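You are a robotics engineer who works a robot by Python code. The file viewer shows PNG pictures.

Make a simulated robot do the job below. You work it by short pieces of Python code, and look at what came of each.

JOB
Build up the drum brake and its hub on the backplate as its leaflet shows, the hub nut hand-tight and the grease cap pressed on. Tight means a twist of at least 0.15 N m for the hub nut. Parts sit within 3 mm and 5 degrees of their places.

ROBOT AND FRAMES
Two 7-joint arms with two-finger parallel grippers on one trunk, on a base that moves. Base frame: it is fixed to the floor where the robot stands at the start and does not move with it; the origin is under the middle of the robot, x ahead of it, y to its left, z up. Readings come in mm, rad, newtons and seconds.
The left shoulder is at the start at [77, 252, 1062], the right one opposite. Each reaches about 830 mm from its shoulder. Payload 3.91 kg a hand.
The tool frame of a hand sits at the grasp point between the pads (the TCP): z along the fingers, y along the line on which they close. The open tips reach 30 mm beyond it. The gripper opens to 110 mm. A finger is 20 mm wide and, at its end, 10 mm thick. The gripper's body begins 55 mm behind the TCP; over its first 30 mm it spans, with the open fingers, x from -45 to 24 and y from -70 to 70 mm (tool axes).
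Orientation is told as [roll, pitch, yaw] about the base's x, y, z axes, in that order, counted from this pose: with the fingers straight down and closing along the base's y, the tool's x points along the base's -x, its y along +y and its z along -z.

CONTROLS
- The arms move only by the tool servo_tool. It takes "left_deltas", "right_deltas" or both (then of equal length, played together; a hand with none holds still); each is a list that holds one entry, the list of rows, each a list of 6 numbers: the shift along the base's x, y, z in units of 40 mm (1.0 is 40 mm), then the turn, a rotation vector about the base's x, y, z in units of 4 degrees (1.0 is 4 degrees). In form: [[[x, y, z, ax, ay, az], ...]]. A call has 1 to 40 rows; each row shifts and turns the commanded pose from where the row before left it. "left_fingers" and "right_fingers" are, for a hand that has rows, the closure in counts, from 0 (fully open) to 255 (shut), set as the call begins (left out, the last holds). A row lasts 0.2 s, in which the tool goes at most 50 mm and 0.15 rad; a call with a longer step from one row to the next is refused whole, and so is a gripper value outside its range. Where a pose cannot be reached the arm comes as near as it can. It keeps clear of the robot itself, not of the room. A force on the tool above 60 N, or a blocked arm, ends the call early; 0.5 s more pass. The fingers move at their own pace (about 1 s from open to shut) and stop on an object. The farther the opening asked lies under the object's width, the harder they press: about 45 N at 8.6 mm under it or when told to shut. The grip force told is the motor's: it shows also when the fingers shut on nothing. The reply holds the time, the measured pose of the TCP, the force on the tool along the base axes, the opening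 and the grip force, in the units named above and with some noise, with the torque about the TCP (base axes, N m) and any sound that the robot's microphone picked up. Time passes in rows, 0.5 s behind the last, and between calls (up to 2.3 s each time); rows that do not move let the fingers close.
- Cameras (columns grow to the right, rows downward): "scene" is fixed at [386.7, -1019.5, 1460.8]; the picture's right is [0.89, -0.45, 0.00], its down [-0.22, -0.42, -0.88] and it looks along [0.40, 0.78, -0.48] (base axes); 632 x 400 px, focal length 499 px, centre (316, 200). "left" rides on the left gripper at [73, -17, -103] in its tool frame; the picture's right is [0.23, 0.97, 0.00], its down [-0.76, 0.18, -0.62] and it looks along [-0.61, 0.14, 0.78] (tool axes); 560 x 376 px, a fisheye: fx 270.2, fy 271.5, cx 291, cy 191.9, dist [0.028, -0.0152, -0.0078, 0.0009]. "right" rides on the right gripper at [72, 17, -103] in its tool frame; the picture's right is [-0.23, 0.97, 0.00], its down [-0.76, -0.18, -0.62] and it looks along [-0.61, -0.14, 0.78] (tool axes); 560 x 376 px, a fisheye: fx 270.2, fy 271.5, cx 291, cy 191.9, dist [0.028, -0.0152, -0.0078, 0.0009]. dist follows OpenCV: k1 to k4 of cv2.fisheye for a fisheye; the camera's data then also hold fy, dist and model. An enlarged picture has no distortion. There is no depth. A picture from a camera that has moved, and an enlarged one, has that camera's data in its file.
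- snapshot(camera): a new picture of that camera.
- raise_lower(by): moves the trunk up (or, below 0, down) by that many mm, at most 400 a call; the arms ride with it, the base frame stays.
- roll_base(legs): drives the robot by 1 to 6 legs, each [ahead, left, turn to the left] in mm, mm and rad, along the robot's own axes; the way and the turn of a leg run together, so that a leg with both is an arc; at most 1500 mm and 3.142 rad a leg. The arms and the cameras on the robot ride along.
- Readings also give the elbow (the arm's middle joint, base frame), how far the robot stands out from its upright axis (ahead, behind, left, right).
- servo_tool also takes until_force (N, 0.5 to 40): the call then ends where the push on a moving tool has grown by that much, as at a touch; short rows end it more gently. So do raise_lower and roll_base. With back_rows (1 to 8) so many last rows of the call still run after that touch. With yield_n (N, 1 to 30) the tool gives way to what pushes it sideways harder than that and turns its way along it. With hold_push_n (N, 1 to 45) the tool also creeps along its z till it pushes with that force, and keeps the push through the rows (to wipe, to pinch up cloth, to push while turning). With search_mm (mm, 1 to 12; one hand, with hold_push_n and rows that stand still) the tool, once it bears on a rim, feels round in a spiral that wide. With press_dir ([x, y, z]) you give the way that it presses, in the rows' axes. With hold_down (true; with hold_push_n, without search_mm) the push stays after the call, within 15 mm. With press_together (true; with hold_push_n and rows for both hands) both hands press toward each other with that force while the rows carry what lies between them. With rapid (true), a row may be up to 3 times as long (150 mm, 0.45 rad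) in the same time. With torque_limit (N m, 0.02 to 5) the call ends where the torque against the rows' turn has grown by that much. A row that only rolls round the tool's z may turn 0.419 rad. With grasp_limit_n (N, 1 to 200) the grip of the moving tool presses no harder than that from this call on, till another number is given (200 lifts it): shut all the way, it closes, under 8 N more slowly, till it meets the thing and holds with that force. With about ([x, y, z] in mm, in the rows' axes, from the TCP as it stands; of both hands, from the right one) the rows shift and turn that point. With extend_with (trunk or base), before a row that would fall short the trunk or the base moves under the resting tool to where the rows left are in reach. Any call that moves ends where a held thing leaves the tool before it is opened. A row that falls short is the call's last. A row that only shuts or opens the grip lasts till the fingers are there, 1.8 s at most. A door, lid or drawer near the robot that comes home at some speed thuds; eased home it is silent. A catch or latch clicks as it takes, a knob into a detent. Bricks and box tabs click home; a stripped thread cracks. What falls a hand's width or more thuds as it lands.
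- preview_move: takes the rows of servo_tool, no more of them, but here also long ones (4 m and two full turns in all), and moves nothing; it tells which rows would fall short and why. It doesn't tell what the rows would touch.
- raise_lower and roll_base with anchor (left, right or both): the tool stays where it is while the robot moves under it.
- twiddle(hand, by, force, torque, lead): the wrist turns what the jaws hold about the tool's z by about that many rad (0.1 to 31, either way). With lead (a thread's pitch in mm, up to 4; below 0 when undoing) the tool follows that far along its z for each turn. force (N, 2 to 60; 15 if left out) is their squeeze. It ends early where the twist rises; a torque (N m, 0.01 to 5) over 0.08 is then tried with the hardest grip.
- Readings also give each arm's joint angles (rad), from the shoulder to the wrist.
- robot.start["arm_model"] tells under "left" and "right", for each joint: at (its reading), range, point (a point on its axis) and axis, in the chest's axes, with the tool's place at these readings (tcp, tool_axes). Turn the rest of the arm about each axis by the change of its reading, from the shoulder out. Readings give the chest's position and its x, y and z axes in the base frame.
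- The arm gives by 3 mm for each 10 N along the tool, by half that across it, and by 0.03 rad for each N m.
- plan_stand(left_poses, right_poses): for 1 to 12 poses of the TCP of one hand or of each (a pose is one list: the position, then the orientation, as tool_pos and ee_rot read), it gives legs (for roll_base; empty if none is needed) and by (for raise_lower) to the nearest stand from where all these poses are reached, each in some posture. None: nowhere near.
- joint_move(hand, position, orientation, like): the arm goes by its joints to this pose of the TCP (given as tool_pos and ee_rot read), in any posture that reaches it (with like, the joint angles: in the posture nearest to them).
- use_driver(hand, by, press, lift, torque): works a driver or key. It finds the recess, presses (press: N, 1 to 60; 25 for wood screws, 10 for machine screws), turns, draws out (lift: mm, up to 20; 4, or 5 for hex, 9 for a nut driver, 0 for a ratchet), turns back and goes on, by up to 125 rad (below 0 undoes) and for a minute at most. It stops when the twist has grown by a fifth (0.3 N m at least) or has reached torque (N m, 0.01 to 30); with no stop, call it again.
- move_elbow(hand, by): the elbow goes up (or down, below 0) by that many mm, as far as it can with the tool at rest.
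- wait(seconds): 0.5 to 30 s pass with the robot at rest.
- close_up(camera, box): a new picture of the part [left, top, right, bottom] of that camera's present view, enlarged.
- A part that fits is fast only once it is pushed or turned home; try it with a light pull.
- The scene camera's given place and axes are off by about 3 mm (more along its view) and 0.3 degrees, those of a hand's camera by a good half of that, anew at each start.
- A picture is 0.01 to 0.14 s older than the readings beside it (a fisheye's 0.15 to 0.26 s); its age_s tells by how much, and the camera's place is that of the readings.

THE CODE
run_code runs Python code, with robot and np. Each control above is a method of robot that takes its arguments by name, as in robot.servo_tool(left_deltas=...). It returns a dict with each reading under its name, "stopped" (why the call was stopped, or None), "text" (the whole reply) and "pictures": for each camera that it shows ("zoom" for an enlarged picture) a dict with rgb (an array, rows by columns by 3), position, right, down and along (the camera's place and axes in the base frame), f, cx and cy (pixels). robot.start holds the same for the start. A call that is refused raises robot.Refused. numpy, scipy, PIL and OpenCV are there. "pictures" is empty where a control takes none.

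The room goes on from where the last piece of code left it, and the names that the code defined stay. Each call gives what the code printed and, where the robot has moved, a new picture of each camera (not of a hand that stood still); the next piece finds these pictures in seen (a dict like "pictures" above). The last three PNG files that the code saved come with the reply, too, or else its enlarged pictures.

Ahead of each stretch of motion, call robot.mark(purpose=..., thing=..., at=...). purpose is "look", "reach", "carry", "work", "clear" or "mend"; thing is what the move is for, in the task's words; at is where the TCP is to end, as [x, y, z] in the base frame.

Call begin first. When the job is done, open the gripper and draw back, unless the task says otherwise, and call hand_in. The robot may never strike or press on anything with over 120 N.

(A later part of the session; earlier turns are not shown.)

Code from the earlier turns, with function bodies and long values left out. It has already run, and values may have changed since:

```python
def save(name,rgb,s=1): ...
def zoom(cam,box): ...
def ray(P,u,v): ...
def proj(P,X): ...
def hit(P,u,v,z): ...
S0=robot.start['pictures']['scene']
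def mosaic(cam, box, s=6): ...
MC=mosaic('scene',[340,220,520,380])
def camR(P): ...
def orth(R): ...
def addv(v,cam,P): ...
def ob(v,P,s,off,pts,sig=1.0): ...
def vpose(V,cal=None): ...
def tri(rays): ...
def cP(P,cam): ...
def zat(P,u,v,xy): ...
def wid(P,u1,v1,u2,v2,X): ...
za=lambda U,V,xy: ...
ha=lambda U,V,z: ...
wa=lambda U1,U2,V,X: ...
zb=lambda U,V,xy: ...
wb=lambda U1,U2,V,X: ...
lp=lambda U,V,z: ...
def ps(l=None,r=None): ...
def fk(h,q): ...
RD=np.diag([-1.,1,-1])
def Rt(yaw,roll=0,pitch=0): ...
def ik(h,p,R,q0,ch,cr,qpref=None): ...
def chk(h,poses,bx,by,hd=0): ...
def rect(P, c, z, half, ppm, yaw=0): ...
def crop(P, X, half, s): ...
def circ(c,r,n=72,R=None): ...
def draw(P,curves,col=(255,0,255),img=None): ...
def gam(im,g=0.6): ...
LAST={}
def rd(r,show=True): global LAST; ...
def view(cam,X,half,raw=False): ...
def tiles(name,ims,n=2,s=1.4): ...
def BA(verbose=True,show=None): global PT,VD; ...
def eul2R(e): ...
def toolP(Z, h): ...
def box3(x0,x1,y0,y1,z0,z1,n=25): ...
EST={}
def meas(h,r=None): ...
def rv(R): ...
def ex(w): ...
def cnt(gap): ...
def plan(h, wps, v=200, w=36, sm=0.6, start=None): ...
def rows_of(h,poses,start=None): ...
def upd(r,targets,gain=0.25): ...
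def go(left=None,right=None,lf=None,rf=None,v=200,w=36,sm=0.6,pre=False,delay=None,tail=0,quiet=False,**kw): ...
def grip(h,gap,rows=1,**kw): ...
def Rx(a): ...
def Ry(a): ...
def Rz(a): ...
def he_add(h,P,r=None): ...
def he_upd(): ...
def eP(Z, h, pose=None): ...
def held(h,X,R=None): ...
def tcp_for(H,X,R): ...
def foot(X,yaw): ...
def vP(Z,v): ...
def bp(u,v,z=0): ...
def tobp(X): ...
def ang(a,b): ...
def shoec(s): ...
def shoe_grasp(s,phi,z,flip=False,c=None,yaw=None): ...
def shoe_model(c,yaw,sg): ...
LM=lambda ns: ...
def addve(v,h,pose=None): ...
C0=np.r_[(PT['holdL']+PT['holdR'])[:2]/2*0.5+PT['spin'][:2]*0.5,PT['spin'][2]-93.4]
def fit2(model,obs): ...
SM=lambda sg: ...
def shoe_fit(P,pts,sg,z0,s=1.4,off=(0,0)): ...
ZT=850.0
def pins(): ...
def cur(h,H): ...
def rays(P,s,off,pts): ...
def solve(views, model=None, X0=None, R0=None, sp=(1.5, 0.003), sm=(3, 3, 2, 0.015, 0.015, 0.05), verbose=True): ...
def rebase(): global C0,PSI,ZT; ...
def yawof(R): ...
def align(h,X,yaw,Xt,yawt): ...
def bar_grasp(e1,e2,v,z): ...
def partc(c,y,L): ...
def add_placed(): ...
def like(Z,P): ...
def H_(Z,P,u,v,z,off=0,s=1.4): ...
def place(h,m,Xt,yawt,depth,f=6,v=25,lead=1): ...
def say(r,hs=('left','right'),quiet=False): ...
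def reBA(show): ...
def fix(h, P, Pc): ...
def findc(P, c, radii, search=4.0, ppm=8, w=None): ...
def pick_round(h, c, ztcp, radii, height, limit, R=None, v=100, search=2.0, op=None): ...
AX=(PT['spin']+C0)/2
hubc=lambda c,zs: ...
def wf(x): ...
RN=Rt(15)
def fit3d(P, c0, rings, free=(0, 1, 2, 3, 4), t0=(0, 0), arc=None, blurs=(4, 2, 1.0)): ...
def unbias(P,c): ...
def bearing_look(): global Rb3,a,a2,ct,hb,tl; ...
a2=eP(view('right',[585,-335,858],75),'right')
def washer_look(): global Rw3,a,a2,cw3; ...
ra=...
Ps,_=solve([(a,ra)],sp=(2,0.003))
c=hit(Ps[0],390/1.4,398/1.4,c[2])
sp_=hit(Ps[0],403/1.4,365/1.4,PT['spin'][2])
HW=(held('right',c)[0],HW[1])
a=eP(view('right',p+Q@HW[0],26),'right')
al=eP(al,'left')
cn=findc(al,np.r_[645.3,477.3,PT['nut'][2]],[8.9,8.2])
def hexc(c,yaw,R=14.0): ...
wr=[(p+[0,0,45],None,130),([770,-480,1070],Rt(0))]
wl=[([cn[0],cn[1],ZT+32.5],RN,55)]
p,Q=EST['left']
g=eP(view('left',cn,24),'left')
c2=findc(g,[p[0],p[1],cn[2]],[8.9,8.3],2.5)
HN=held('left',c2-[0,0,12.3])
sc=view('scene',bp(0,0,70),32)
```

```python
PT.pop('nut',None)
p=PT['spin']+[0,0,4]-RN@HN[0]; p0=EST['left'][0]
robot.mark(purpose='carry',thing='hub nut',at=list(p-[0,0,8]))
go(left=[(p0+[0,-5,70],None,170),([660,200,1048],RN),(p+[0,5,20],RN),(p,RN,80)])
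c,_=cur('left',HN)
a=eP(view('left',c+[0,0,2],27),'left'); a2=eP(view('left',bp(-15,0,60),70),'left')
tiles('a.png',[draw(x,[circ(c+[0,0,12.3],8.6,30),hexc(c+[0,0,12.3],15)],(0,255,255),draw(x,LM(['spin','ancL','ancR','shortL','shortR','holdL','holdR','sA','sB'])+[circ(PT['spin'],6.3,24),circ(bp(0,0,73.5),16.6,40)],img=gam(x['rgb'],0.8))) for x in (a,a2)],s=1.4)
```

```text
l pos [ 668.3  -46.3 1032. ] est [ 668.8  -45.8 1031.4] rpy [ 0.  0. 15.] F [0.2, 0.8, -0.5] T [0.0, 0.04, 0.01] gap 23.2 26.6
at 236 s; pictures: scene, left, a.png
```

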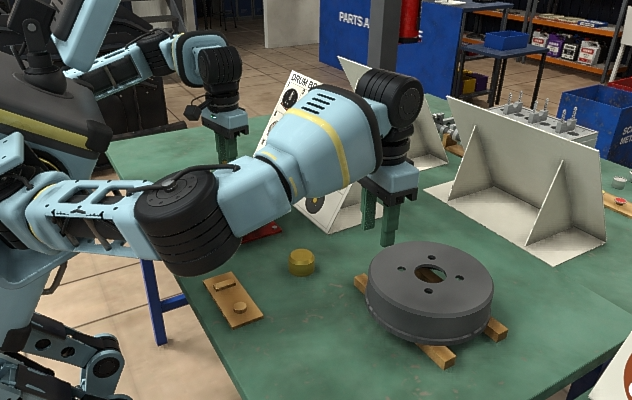

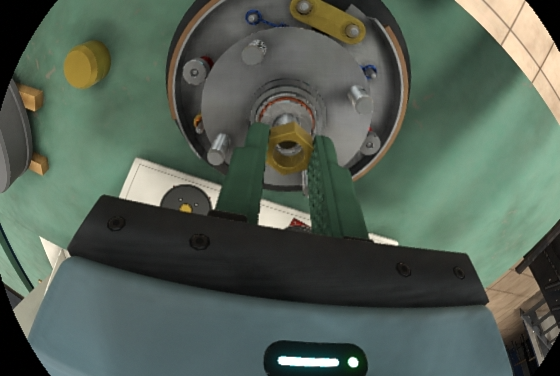

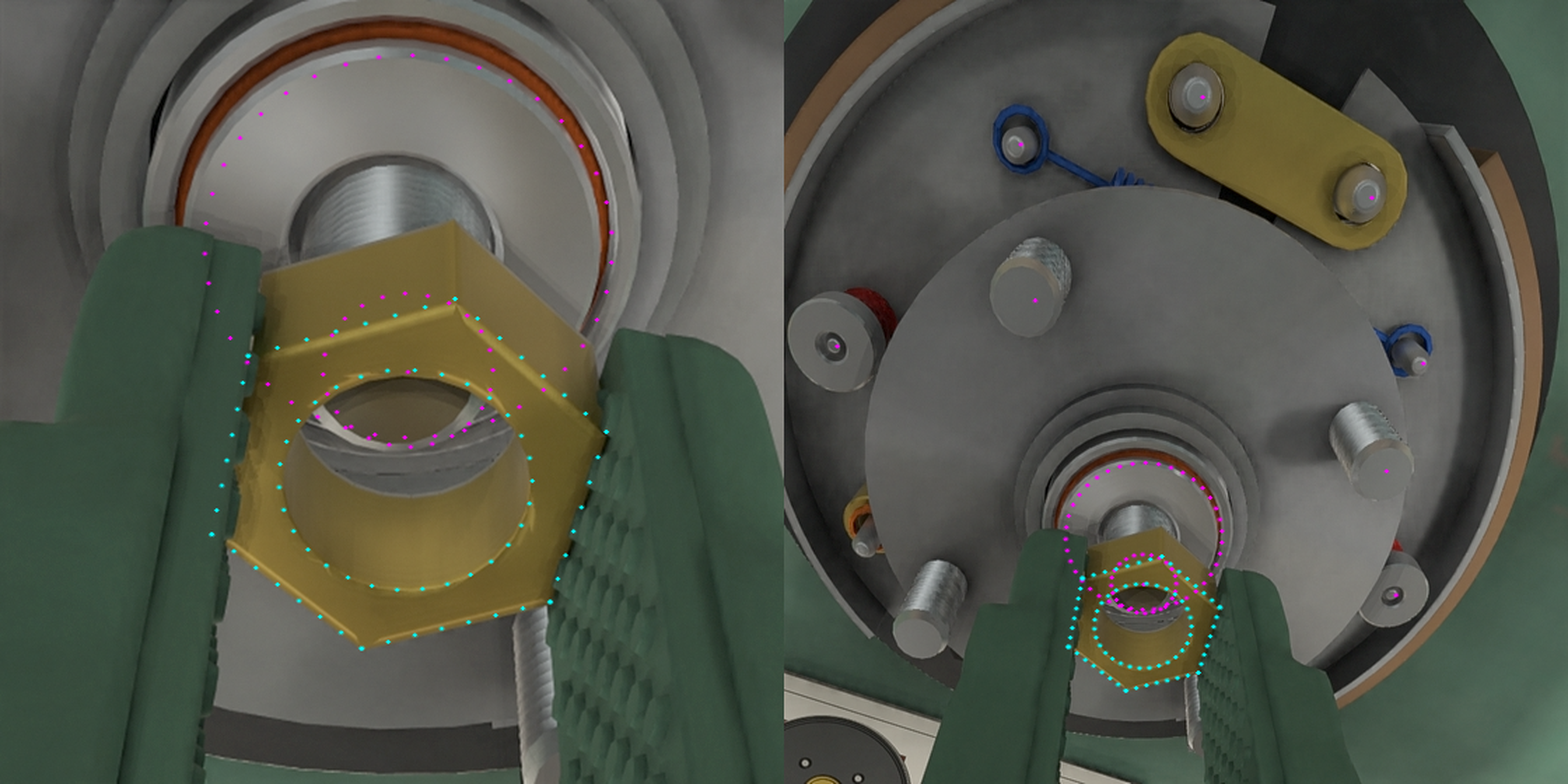

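```python
ra=rays(a,1.4,(0,0),dict(spin=(396,362)))+rays(a2,1.4,(784,0),dict(ancR=(1196,96),ancL=(1366,196),shortR=(1015,146),shortL=(1418,367),holdR=(833,346),holdL=(1393,595),longR=(860,550)))
Ps,_=solve([(a,ra)],sp=(2,0.003)); fix('left',a,Ps[0]); c,_=cur('left',HN); print(tobp(c),np.degrees(rv(EST['left'][1]@RD)))
print([tobp(H_(a2,Ps[0],u,v,84.1,784)) for u,v in [(1025,301),(1381,472),(918,636)]])
r=place('left',(c,np.eye(3)),AX,0,tobp(c)[2]-73.5+1,f=5,v=12,lead=1)
c,_=cur('left',HN); print(tobp(c))
a=eP(view('left',c+[0,0,5],27),'left'); tiles('a.png',[gam(a['rgb'],0.8)],n=1,s=1.2)
```

```text
rms 0.84 [('shortL', [0.1, -2.3])] cam corr [-0.   1.   0.5  0.1  2.4 -1.1]
 fix left [-0.24  0.94  0.39]
[-0.59  0.81 97.99] [ 0.02  0.13 14.94]
[array([-35.18, -36.35,  84.1 ]), array([-35.7 ,  34.07,  84.1 ]), array([ 35.66, -36.33,  84.1 ])]
 align shift [ 0.57 -0.76  0.  ] turn 0.0
  ! left off target by [ 0.83 -1.12 18.51] [ 0.35  0.08 -0.04]
l pos [ 670.   -46.7 1024.8] est [ 670.   -46.7 1024.8] rpy [ 0.4  0.1 14.9] F [-2.2, 2.7, -1.7] T [0.08, 0.09, 0.01] gap 23.2 26.6
  t 237.2 ["stopped in row 6 (left hand): the force on the tool changed by as much as was asked; the commanded pose now lies on the row's line, as far along as the tool got"]
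 went down 7.0
[ 0.65 -0.97 91.01]
at 237 s; pictures: scene, left, a.png
```

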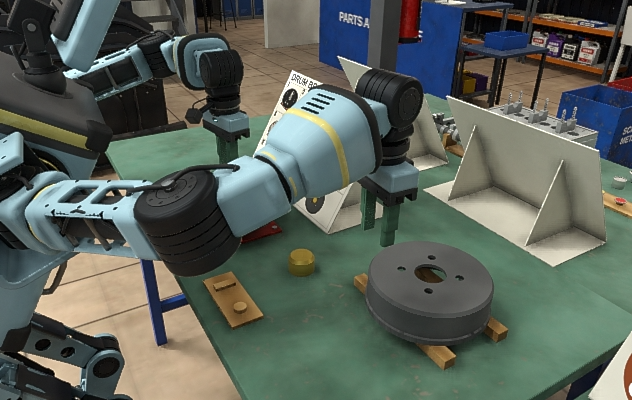

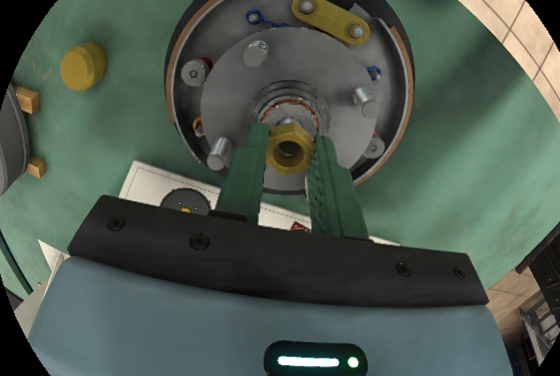

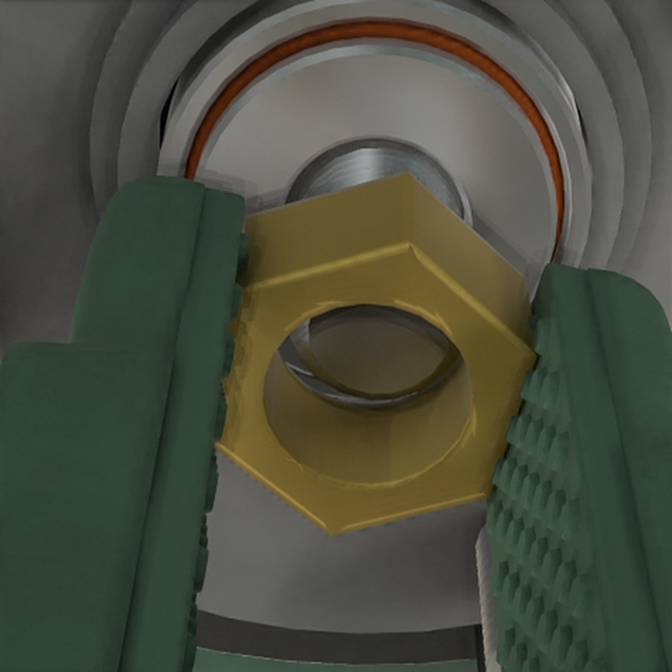

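```python
p,Q=EST['left']; off=Q@HN[0]
robot.mark(purpose='work',thing='hub nut',at=list(p))
rows=[[-0.2/40,0.25/40,0,0,0,-1.0],[-0.2/40,0.25/40,0,0,0,-1.6]]+[[0,0,0,0,0,-2.1]]*19+[[0,0,0,0,0,-1.5],[0,0,0,0,0,-1.0]]
r=robot.servo_tool(left_deltas=[rows],about=[float(off[0]),float(off[1]),0.0],hold_push_n=4,torque_limit=0.25); rd(r,False); EST['left']=meas('left',r); say(r,['left'])
c,_=cur('left',HN); print(tobp(c))
a=eP(view('left',c+[0,0,5],27),'left'); tiles('a.png',[gam(a['rgb'],0.8)],n=1,s=1.2)
```

```text
l pos [ 669.9  -45.3 1014.7] est [ 669.9  -45.3 1014.7] rpy [  -0.2    0.  -165.1] F [-4.7, 5.2, 4.3] T [0.09, -0.05, 0.02] gap 23.2 26.1
[-1.03  0.42 80.91]
at 242 s; pictures: scene, left, a.png
```

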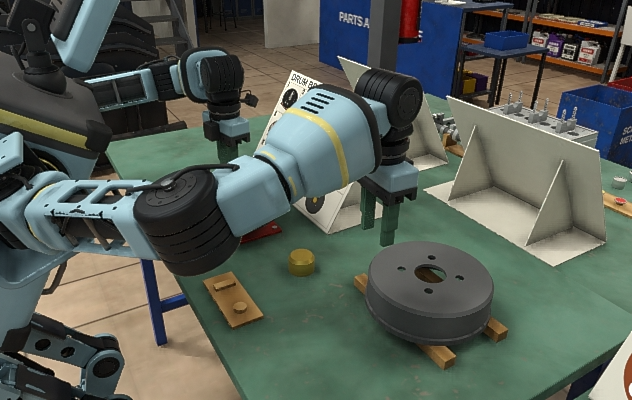

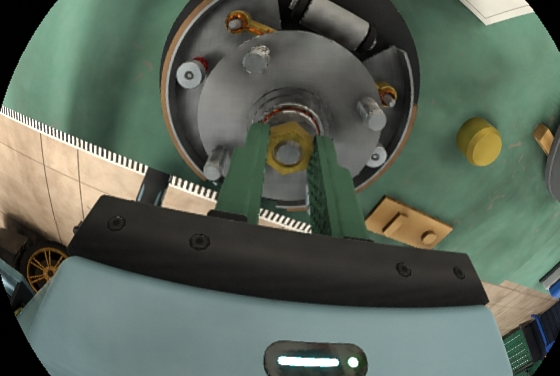

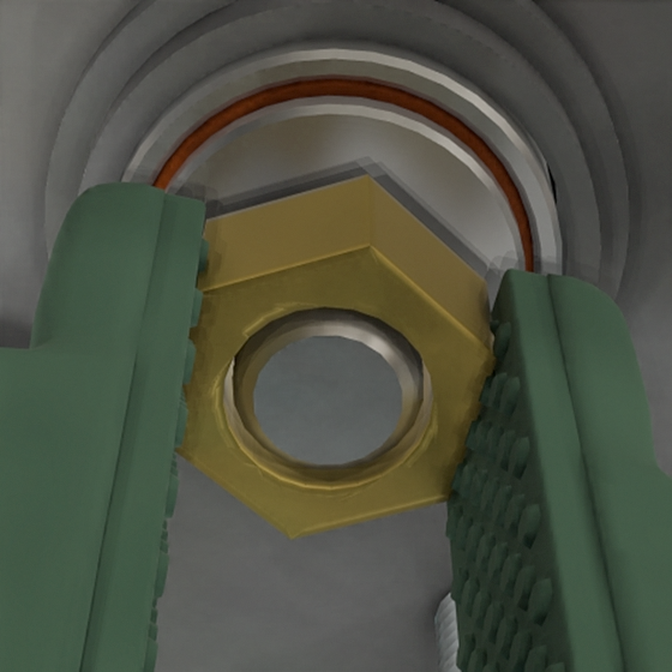

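```python
p,Q=EST['left']; off=Q@HN[0]
rows=[[-0.4/40,0.4/40,0,0,0,-1.2],[-0.4/40,0.4/40,0,0,0,-2.0]]+[[0,0,0,0,0,-2.1]]*5+[[0,0,0,0,0,-1.3]]+[[0]*6]*2
r=robot.servo_tool(left_deltas=[rows],about=[float(off[0]),float(off[1]),0.0],hold_push_n=6,torque_limit=0.25); rd(r,False); EST['left']=meas('left',r); say(r,['left'])
c,_=cur('left',HN); print(tobp(c)); print([l for l in r['text'].split('\n') if 'allow' in l])
a=eP(view('left',c+[0,0,5],27),'left'); tiles('a.png',[gam(a['rgb'],0.8)],n=1,s=1.2)
```

```text
l pos [ 670.6  -46.2 1014.4] est [ 670.6  -46.2 1014.4] rpy [ -0.2   0.  135.2] F [1.0, 2.2, 7.4] T [0.05, 0.05, 0.03] gap 23.2 26.6
[ 0.18  0.15 80.61]
["left joints allow a turn about the tool's z of: [0.524, -5.411]"]
at 244 s; pictures: scene, left, a.png
```

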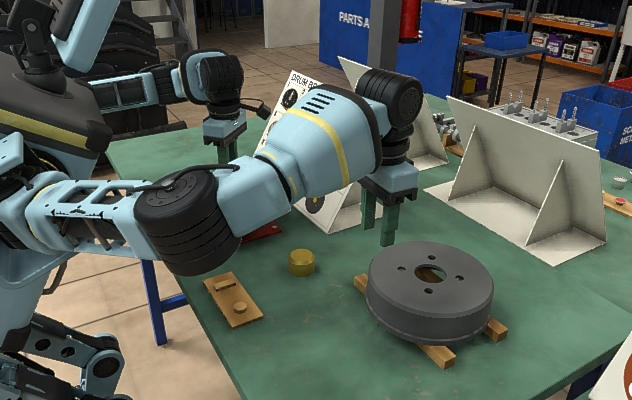

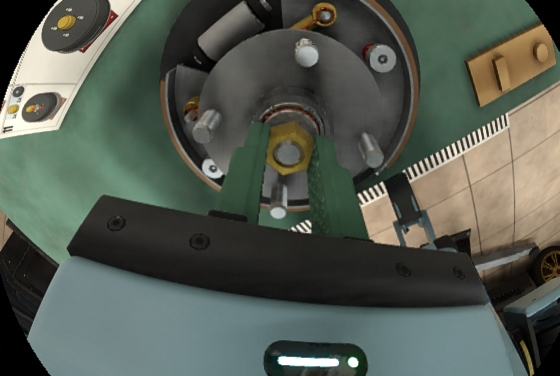

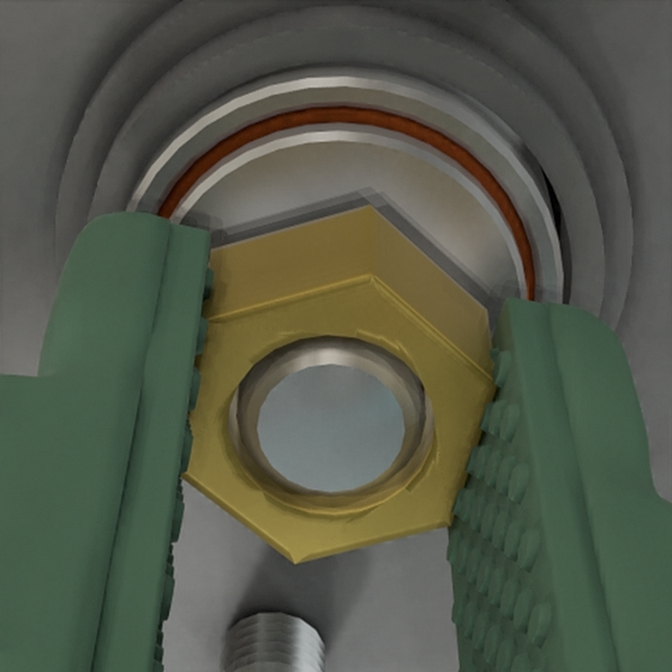

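```python
rows=[[-0.22/40,0.45/40,0,0,0,0],[-0.22/40,0.45/40,0,0,0,0],[0,0,0,0,0,2.0],[0,0,0,0,0,4.0]]+[[0,0,0,0,0,5.727]]*11+[[0,0,0,0,0,4.0],[0,0,0,0,0,2.0]]
print(sum(x[5] for x in rows)*4)
r=robot.servo_tool(left_deltas=[rows],left_fingers=cnt(33),grasp_limit_n=200); rd(r,False); EST['left']=meas('left',r); say(r,['left'])
r=robot.twiddle(hand='left',by=31,force=20,torque=0.3,lead=1.5); rd(r,False); EST['left']=meas('left',r); say(r,['left']); print(r['stopped'])
print(tobp(EST['left'][0]-[0,0,33.1]))
a=eP(view('left',bp(0,0,82),27),'left'); tiles('a.png',[gam(a['rgb'],0.8)],n=1,s=1.2)
```

```text
299.988
l pos [ 669.4  -44.5 1012.4] est [ 669.4  -44.5 1012.4] rpy [ 0.2 -0.2 75.2] F [0.8, -0.1, 0.2] T [-0.03, 0.0, 0.01] gap 33.0 0.1
l pos [ 669.6  -45.5 1008.7] est [ 669.6  -45.5 1008.7] rpy [  0.5  -0.5 125.1] F [0.3, 0.1, -1.2] T [-0.01, 0.01, 0.02] gap 37.8 0.0
  t 308.3 ['fingers rolled: 21.118', 'strokes: 7']
None
[-0.44  0.08 74.95]
at 308 s; pictures: scene, left, a.png
```

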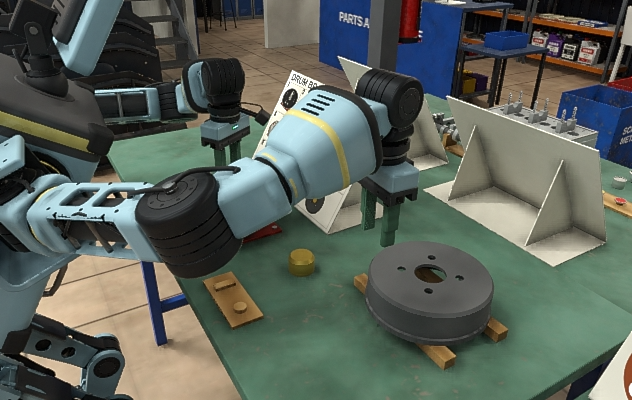

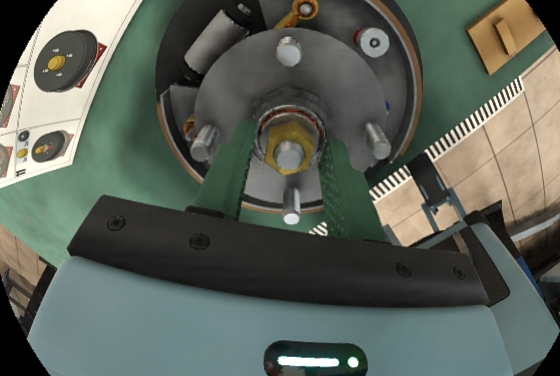

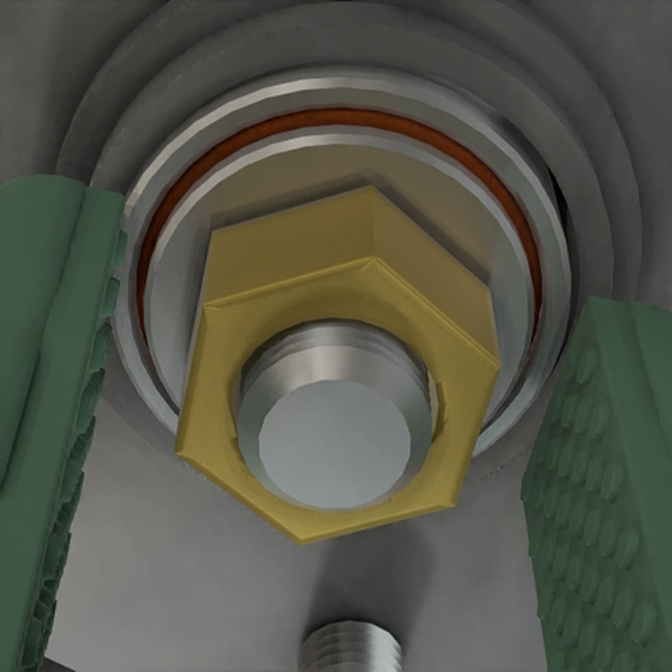

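```python
print('\n'.join(l for l in r['text'].split('\n') if not l.startswith('right')))
a=eP(view('left',bp(0,0,82),24),'left')
cs_=fit3d(a,PT['spin'],[(5.9,0)],free=(0,1))[0]; print(tobp(cs_))
ims=[]
for zt in (86,87.5):
    ct_=np.r_[cs_[:2],C0[2]+zt]; ims.append(draw(a,[hexc(ct_,125.1,13.86),hexc(ct_-[0,0,12.3],125.1,13.86),circ(np.r_[cs_[:2],C0[2]+73.5],16.6,50),circ(cs_,5.9,20)],img=gam(a['rgb'],0.8)))
tiles('a.png',ims,s=1.3)
```

```text
clock: 308.3
left_tool_pos: [669.6, -45.5, 1008.7]
left_ee_rot: [0.008, -0.008, 2.184]
left_contact_force: [0.3, 0.1, -1.2]
left_mean force: [0.14, 0.22, -0.09]
left_wrist_torque: [-0.01, 0.01, 0.02]
left_finger_gap: 37.8
left_gripper_force: 0.0
left_joint angles: [2.014, 0.016, -1.131, 1.592, 1.492, -2.012, -2.566]
left_elbow: [630.0, 233.5, 1071.3]
trunk travel left (down, up): [-354.0, 160.0]
robot x, y, heading: [228.0, 1.3, 0.002]
stands out: [588.0, 306.0, 318.0, 588.0]
chest position: [282.4, 0.6, 1097.3]
chest axes: [[0.8605, 0.0032, -0.5095], [-0.0037, 1.0, 0.0], [0.5095, 0.0019, 0.8605]]
fingers rolled: 21.118
strokes: 7
[-0.85  0.58 93.4 ]
at 308 s; pictures: a.png
```

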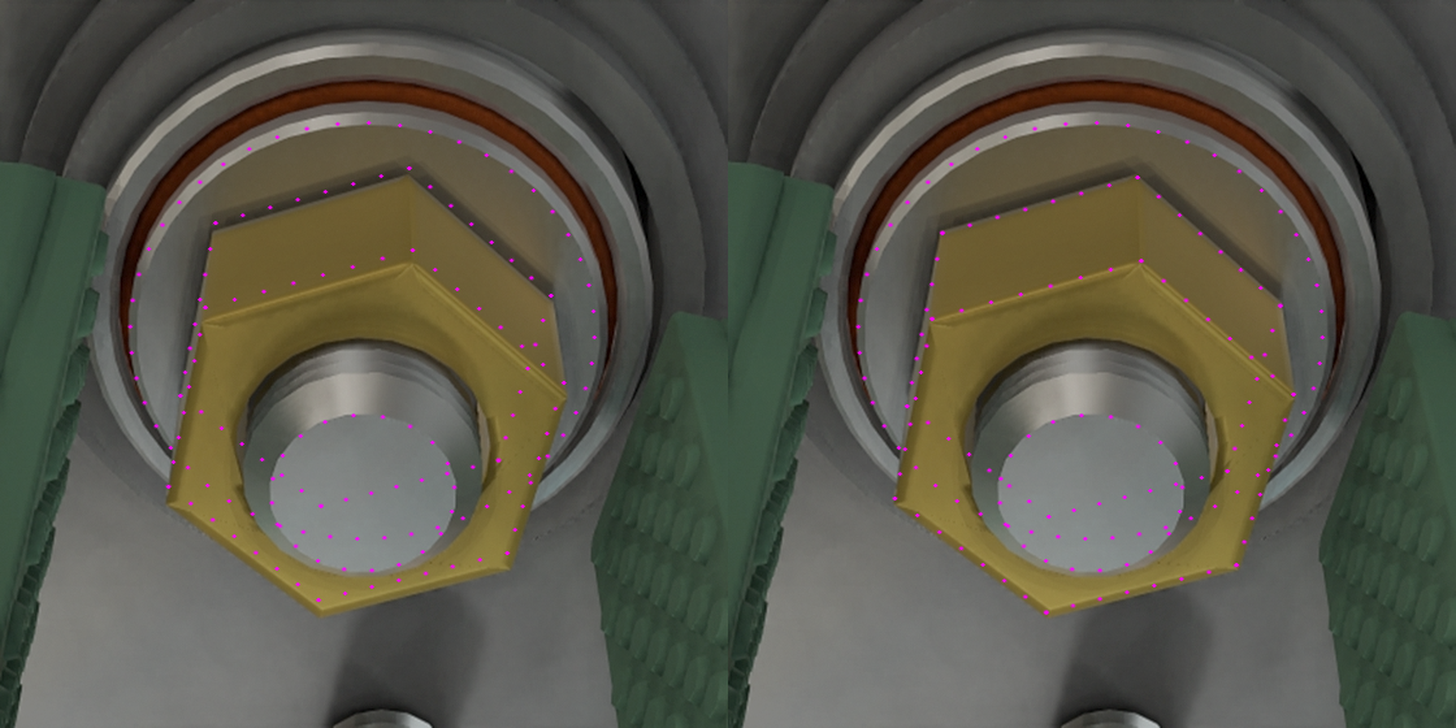

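```python
r=robot.twiddle(hand='left',by=16,force=20,torque=0.3,lead=1.5); rd(r,False); EST['left']=meas('left',r); say(r,['left']); print(r['stopped'])
print([l for l in r['text'].split('\n') if 'allow' in l])
a=eP(view('left',bp(0,0,82),24),'left'); cs_=fit3d(a,PT['spin'],[(5.9,0)],free=(0,1))[0]; yw=yawof(EST['left'][1]@RD); ct_=np.r_[cs_[:2],C0[2]+85.8]
tiles('a.png',[draw(a,[hexc(ct_,yw,13.86),hexc(ct_-[0,0,12.3],yw,13.86),circ(np.r_[cs_[:2],C0[2]+73.5],16.6,50),circ(cs_,5.9,20)],img=gam(a['rgb'],0.8))],n=1,s=1.3)
```

```text
l pos [ 669.6  -45.6 1008.2] est [ 669.6  -45.6 1008.2] rpy [ -0.2   0.3 -47.7] F [-0.3, -0.2, 0.1] T [0.01, -0.03, 0.01] gap 37.0 0.1
  t 328.8 ['fingers rolled: 0.716', 'strokes: 2', 'stopped: the twist at the wrist rose to the torque asked for']
the twist at the wrist rose to the torque asked for
[]
at 329 s; pictures: scene, left, a.png
```

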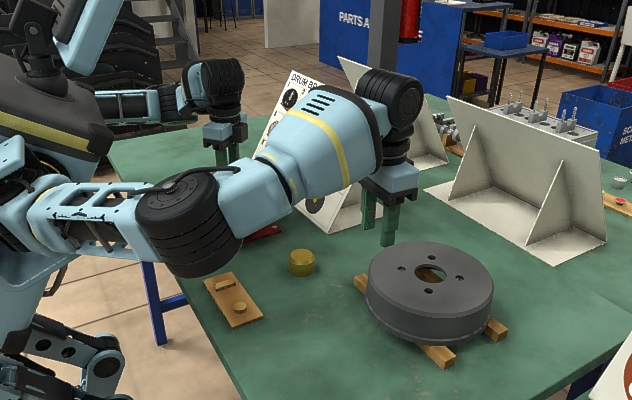

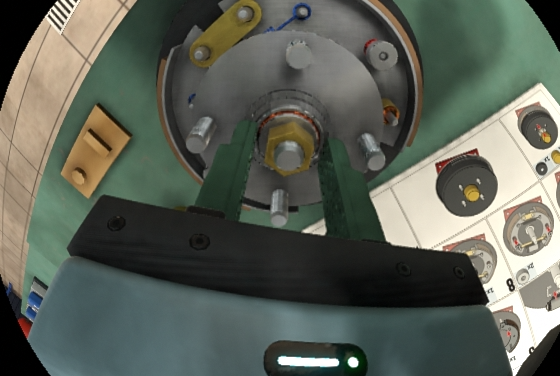

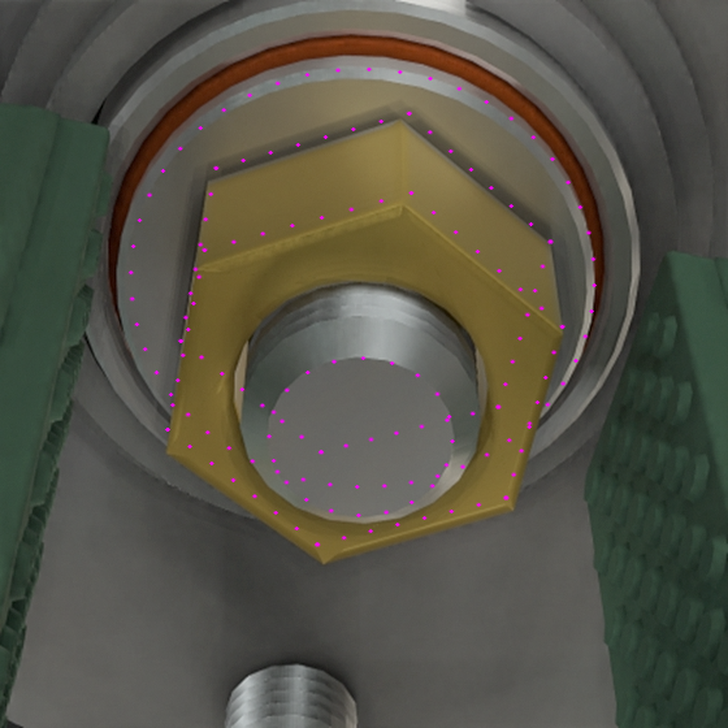

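```python
a2=eP(view('left',bp(0,0,75),70),'left')
DC=np.mean([PT['dh%d'%i] for i in (1,2,3,4)],0); DY=(ang(PT['dh2'],PT['dh1'])+ang(PT['dh3'],PT['dh4']))/2-90; print(DC,DY,PT['dc'])
Cc=cP(MC,'scene')
def drumc(c,yaw,R=np.eye(3)):
    L=[circ([0,0,0],106,120),circ([0,0,-4.5],110,120),circ([0,0,-53],110,120),circ([0,0,-54.5],114,120),circ([0,0,-62.5],114,120),circ([0,0,0],27.6,40),circ([0,0,-5],27.6,40)]+[circ([sx*35.36,sy*35.36,0],7.2,16) for sx in (1,-1) for sy in (1,-1)]
    return [np.array(c)+x@(R@Rz(yaw)).T for x in L]
save('b.png',draw(Cc,drumc(DC,DY),img=gam(Cc['rgb'],0.8))[100:800,120:960],1.6)
SP=[circ(bp(sx*35.36,sy*35.36,84.1),4.7,16) for sx in (1,-1) for sy in (1,-1)]
tiles('a.png',[draw(a2,SP+LM(['spin','ancL','ancR','shortL','shortR','holdL','holdR']),img=gam(a2['rgb'],0.8))],n=1,s=1.5)
```

```text
[ 889.69 -483.19  932.43] 3.7099525109671703 [ 889.52 -483.47  932.24]
at 329 s; pictures: b.png, a.png
```

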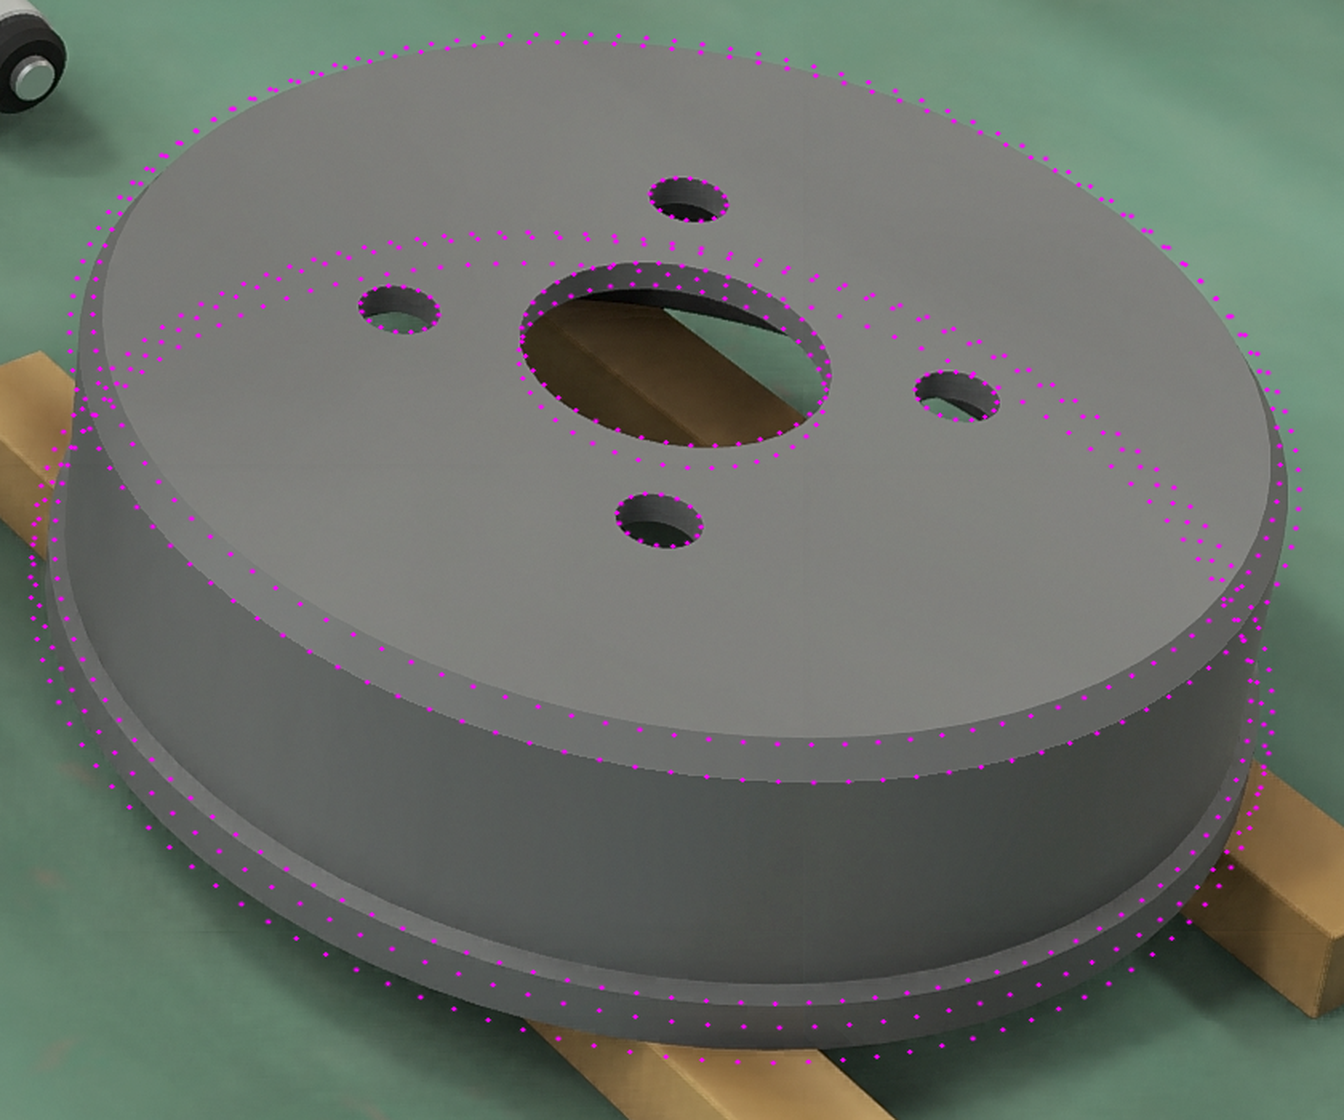

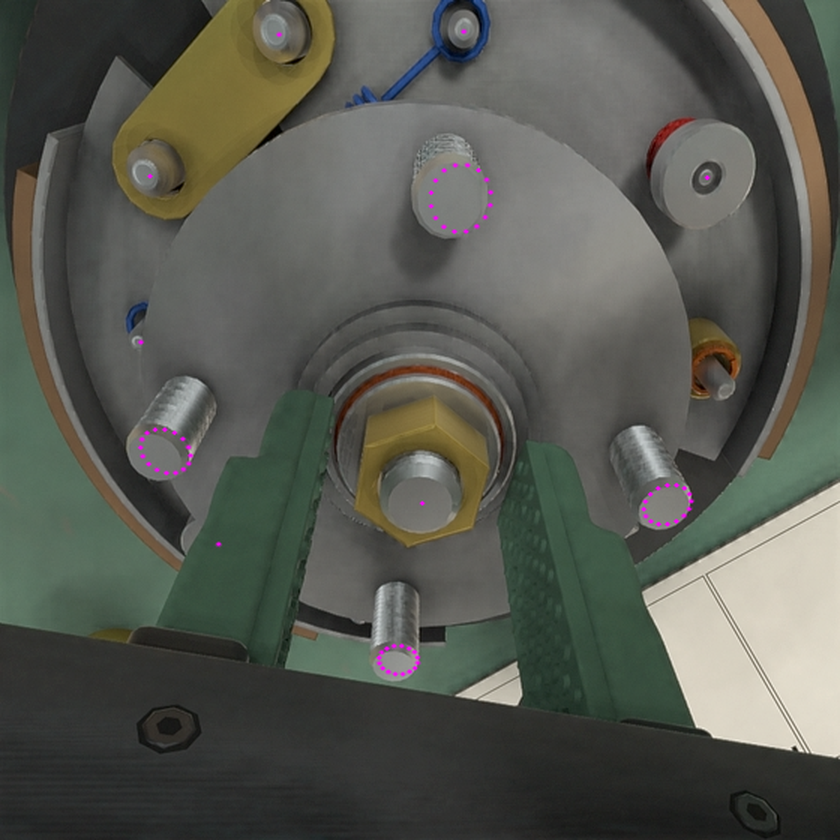

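```python
Rw_=cP(robot.snapshot(camera='right')['pictures']['right'],'right')
print([hit(Rw_,u,v,850).round() for u,v in [(75,250),(185,238),(85,215),(15,150),(40,283)]])
Sx=cP(S0,'scene'); print([ (hit(Sx,u,v,850).round(),hit(Sx,u,v,1100).round()) for u,v in [(590,399),(631,345)]])
Sn=cP(robot.snapshot(camera='scene')['pictures']['scene'],'scene')
for u,v in [(113,140),(105,250),(130,370)]:
    dd=ray(Sn,u,v);p=Sn['position'];print((u,v),[(p+dd*(y-p[1])/dd[1]).round() for y in (-150,0)])
v_=view('right',[900,-800,950],200); tiles('a.png',[v_],n=1,s=1.2)
uy=Rz(DY)@[0,1,0]; gl=DC+uy*112+[0,0,-18]; gr=DC-uy*112+[0,0,-18]
for bx,by in ((250,-420),):
    chk('left',{'pick':(gl,-86),'up':(gl+[-150,0,150],-86)},bx,by); chk('right',{'pick':(gr,-86),'up':(gr+[-150,0,150],-86)},bx,by)
chk('left',{'hi':(bp(0,103,150),-86),'pl':(bp(0,103,46),-86)},250,-70); chk('right',{'hi':(bp(0,-103,150),-86),'pl':(bp(0,-103,46),-86)},250,-70)
```

```text
[array([ 1008., -1095.,   850.]), array([1011., -740.,  850.]), array([ 913., -949.,  850.]), array([  716., -1049.,   850.]), array([ 1167., -1565.,   850.])]
[(array([ 987., -753.,  850.]), array([ 741., -863., 1100.])), (array([1147., -709.,  850.]), array([ 836., -837., 1100.]))]
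(113, 140) [array([ 440., -150., 1140.]), array([ 450.,    0., 1084.])]
(105, 250) [array([ 389., -150.,  928.]), array([389.,   0., 836.])]
(130, 370) [array([ 384., -150.,  615.]), array([383.,   0., 470.])]
left pick       yaw   -86 err   0.0 0.00 [ 2.2   0.12 -1.56  0.98  1.61 -1.63 -0.63] [ 661. -157. 1086.]
left up         yaw   -86 err   0.0 0.00 [ 2.51  0.32 -1.49  1.59  1.94 -1.76 -0.19] [ 629.  -89. 1185.]
right pick       yaw   -86 err   0.0 0.00 [ 2.26  0.4  -1.67  1.11 -1.45  1.58 -0.93] [ 644. -772. 1099.]
right up         yaw   -86 err   0.0 0.00 [ 2.56  0.65 -1.57  1.71 -1.19  1.78 -0.54] [ 586. -848. 1180.]
left hi         yaw   -86 err   0.0 0.00 [ 2.5   0.61 -1.43  1.99  2.   -1.76 -0.06] [ 597.  350. 1171.]
left pl         yaw   -86 err   0.0 0.00 [ 2.32  0.65 -1.54  2.12  1.78 -1.61 -0.02] [ 607.  360. 1117.]
right hi         yaw   -86 err   0.0 0.00 [ 2.54  0.47 -1.5   1.88 -1.14  1.7  -0.2 ] [ 612. -445. 1188.]
right pl         yaw   -86 err   0.0 0.00 [ 2.37  0.5  -1.6   2.   -1.35  1.56 -0.14] [ 627. -453. 1132.]
at 329 s; pictures: a.png
```

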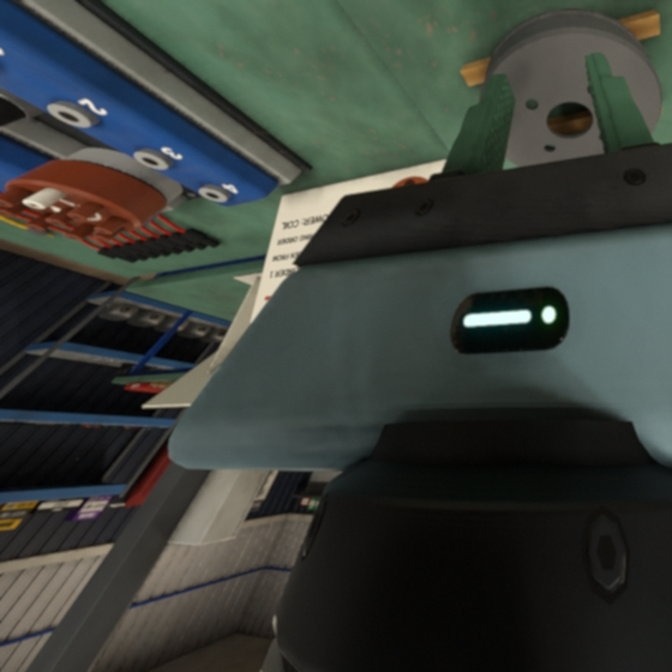

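```python
RDm=Rt(DY-90)
p,Q=EST['left']
wl=[(p+[0,0,35],None,110),([715,22,1065],RDm)]; wr=[([730,-200,1065],RDm)]
go(left=wl,right=wr,pre=True)
robot.mark(purpose='clear',thing='hub nut',at=[715,22,1065])
go(left=wl,right=wr,delay={'right':1})
robot.mark(purpose='reach',thing='drum',at=[737,-378,1065])
r=robot.roll_base(legs=[[22,-400,0]]); rd(r,False)
for h in ('left','right'): EST[h]=meas(h,r)
say(r); print(r['robot x, y, heading'],r['chest position'],r['right_elbow'])
sc=view('scene',bp(0,0,50),70); save('b.png',gam(sc['rgb'],0.8),1.5)
```

```text
16 rows every row is in reach
l pos [ 715.8   21.6 1064.5] est [ 715.2   21.9 1064.9] rpy [ -0.2  -0.1 -86.6] F [0.2, -0.7, -0.1] T [-0.06, -0.01, 0.01] gap 37.0 0.1
r pos [ 729.8 -200.8 1065.8] est [ 730.  -200.2 1065.2] rpy [  0.3   0.1 -86.3] F [-0.2, -0.8, -0.4] T [-0.03, -0.02, -0.02] gap 43.6 0.0
l pos [ 739.3 -370.8 1062.7] est [ 739.3 -370.8 1062.7] rpy [ -0.2  -0.1 -86.1] F [-0.2, -0.1, 1.0] T [0.02, -0.02, 0.0] gap 37.0 0.0
r pos [ 756.  -593.2 1065.3] est [ 756.  -593.2 1065.3] rpy [  0.2   0.3 -85.7] F [-0.2, 0.0, -0.5] T [0.0, 0.03, 0.03] gap 43.6 0.1
[247.1, -397.9, 0.012] [307.4, -396.2, 1099.7] [575.5, -842.2, 1201.0]
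at 337 s; pictures: scene, right, left, b.png
```

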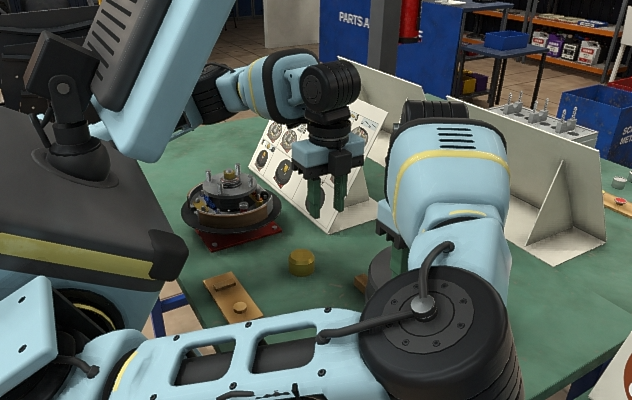

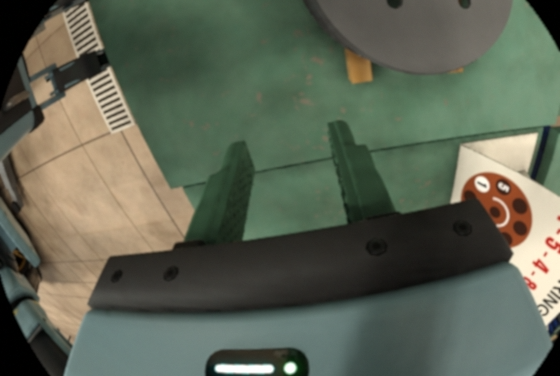

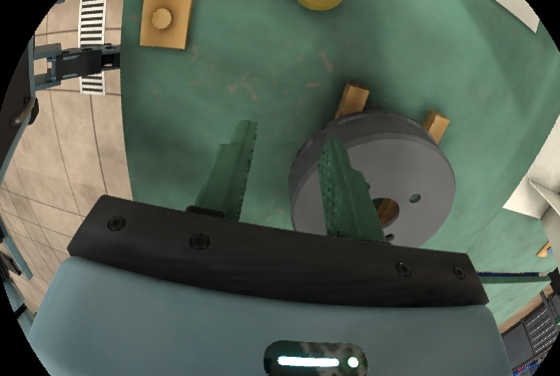

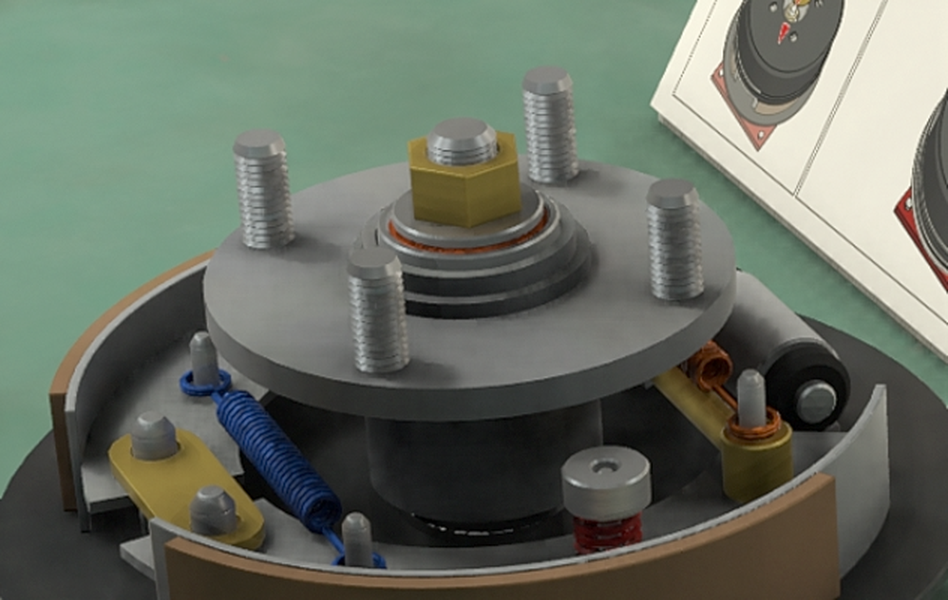

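```python
from PIL import Image
ims=[robot.snapshot(camera=c)['pictures'][c] for c in ('scene','left','right')]
for c,P in zip(('scene','left','right'),ims):
    Image.fromarray(P['rgb']).resize((P['rgb'].shape[1]*2,P['rgb'].shape[0]*2),Image.LANCZOS).save(f'{c}_now.png')
print(LAST['text'])
```

```text
clock: 336.9
left_tool_pos: [739.3, -370.8, 1062.7]
left_ee_rot: [-0.003, -0.001, -1.503]
left_contact_force: [-0.2, -0.1, 1.0]
left_wrist_torque: [0.02, -0.02, 0.0]
left_finger_gap: 37.0
left_gripper_force: 0.0
left_joint angles: [2.365, 0.241, -1.415, 1.522, 1.822, -1.794, -0.185]
left_elbow: [636.9, -90.8, 1177.9]
right_tool_pos: [756.0, -593.2, 1065.3]
right_ee_rot: [0.003, 0.005, -1.496]
right_contact_force: [-0.2, 0.0, -0.5]
right_wrist_torque: [0.0, 0.03, 0.03]
right_finger_gap: 43.6
right_gripper_force: 0.1
right_joint angles: [2.552, 0.71, -1.677, 1.721, -1.21, 1.7, -0.616]
right_elbow: [575.5, -842.2, 1201.0]
trunk travel left (down, up): [-352.0, 162.0]
robot x, y, heading: [247.1, -397.9, 0.012]
stands out: [560.0, 306.0, 368.0, 516.0]
chest position: [307.4, -396.2, 1099.7]
chest axes: [[0.8608, 0.0112, -0.5088], [-0.0129, 0.9999, 0.0002], [0.5087, 0.0064, 0.8609]]
at 337 s; pictures: scene_now.png, left_now.png, right_now.png
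```

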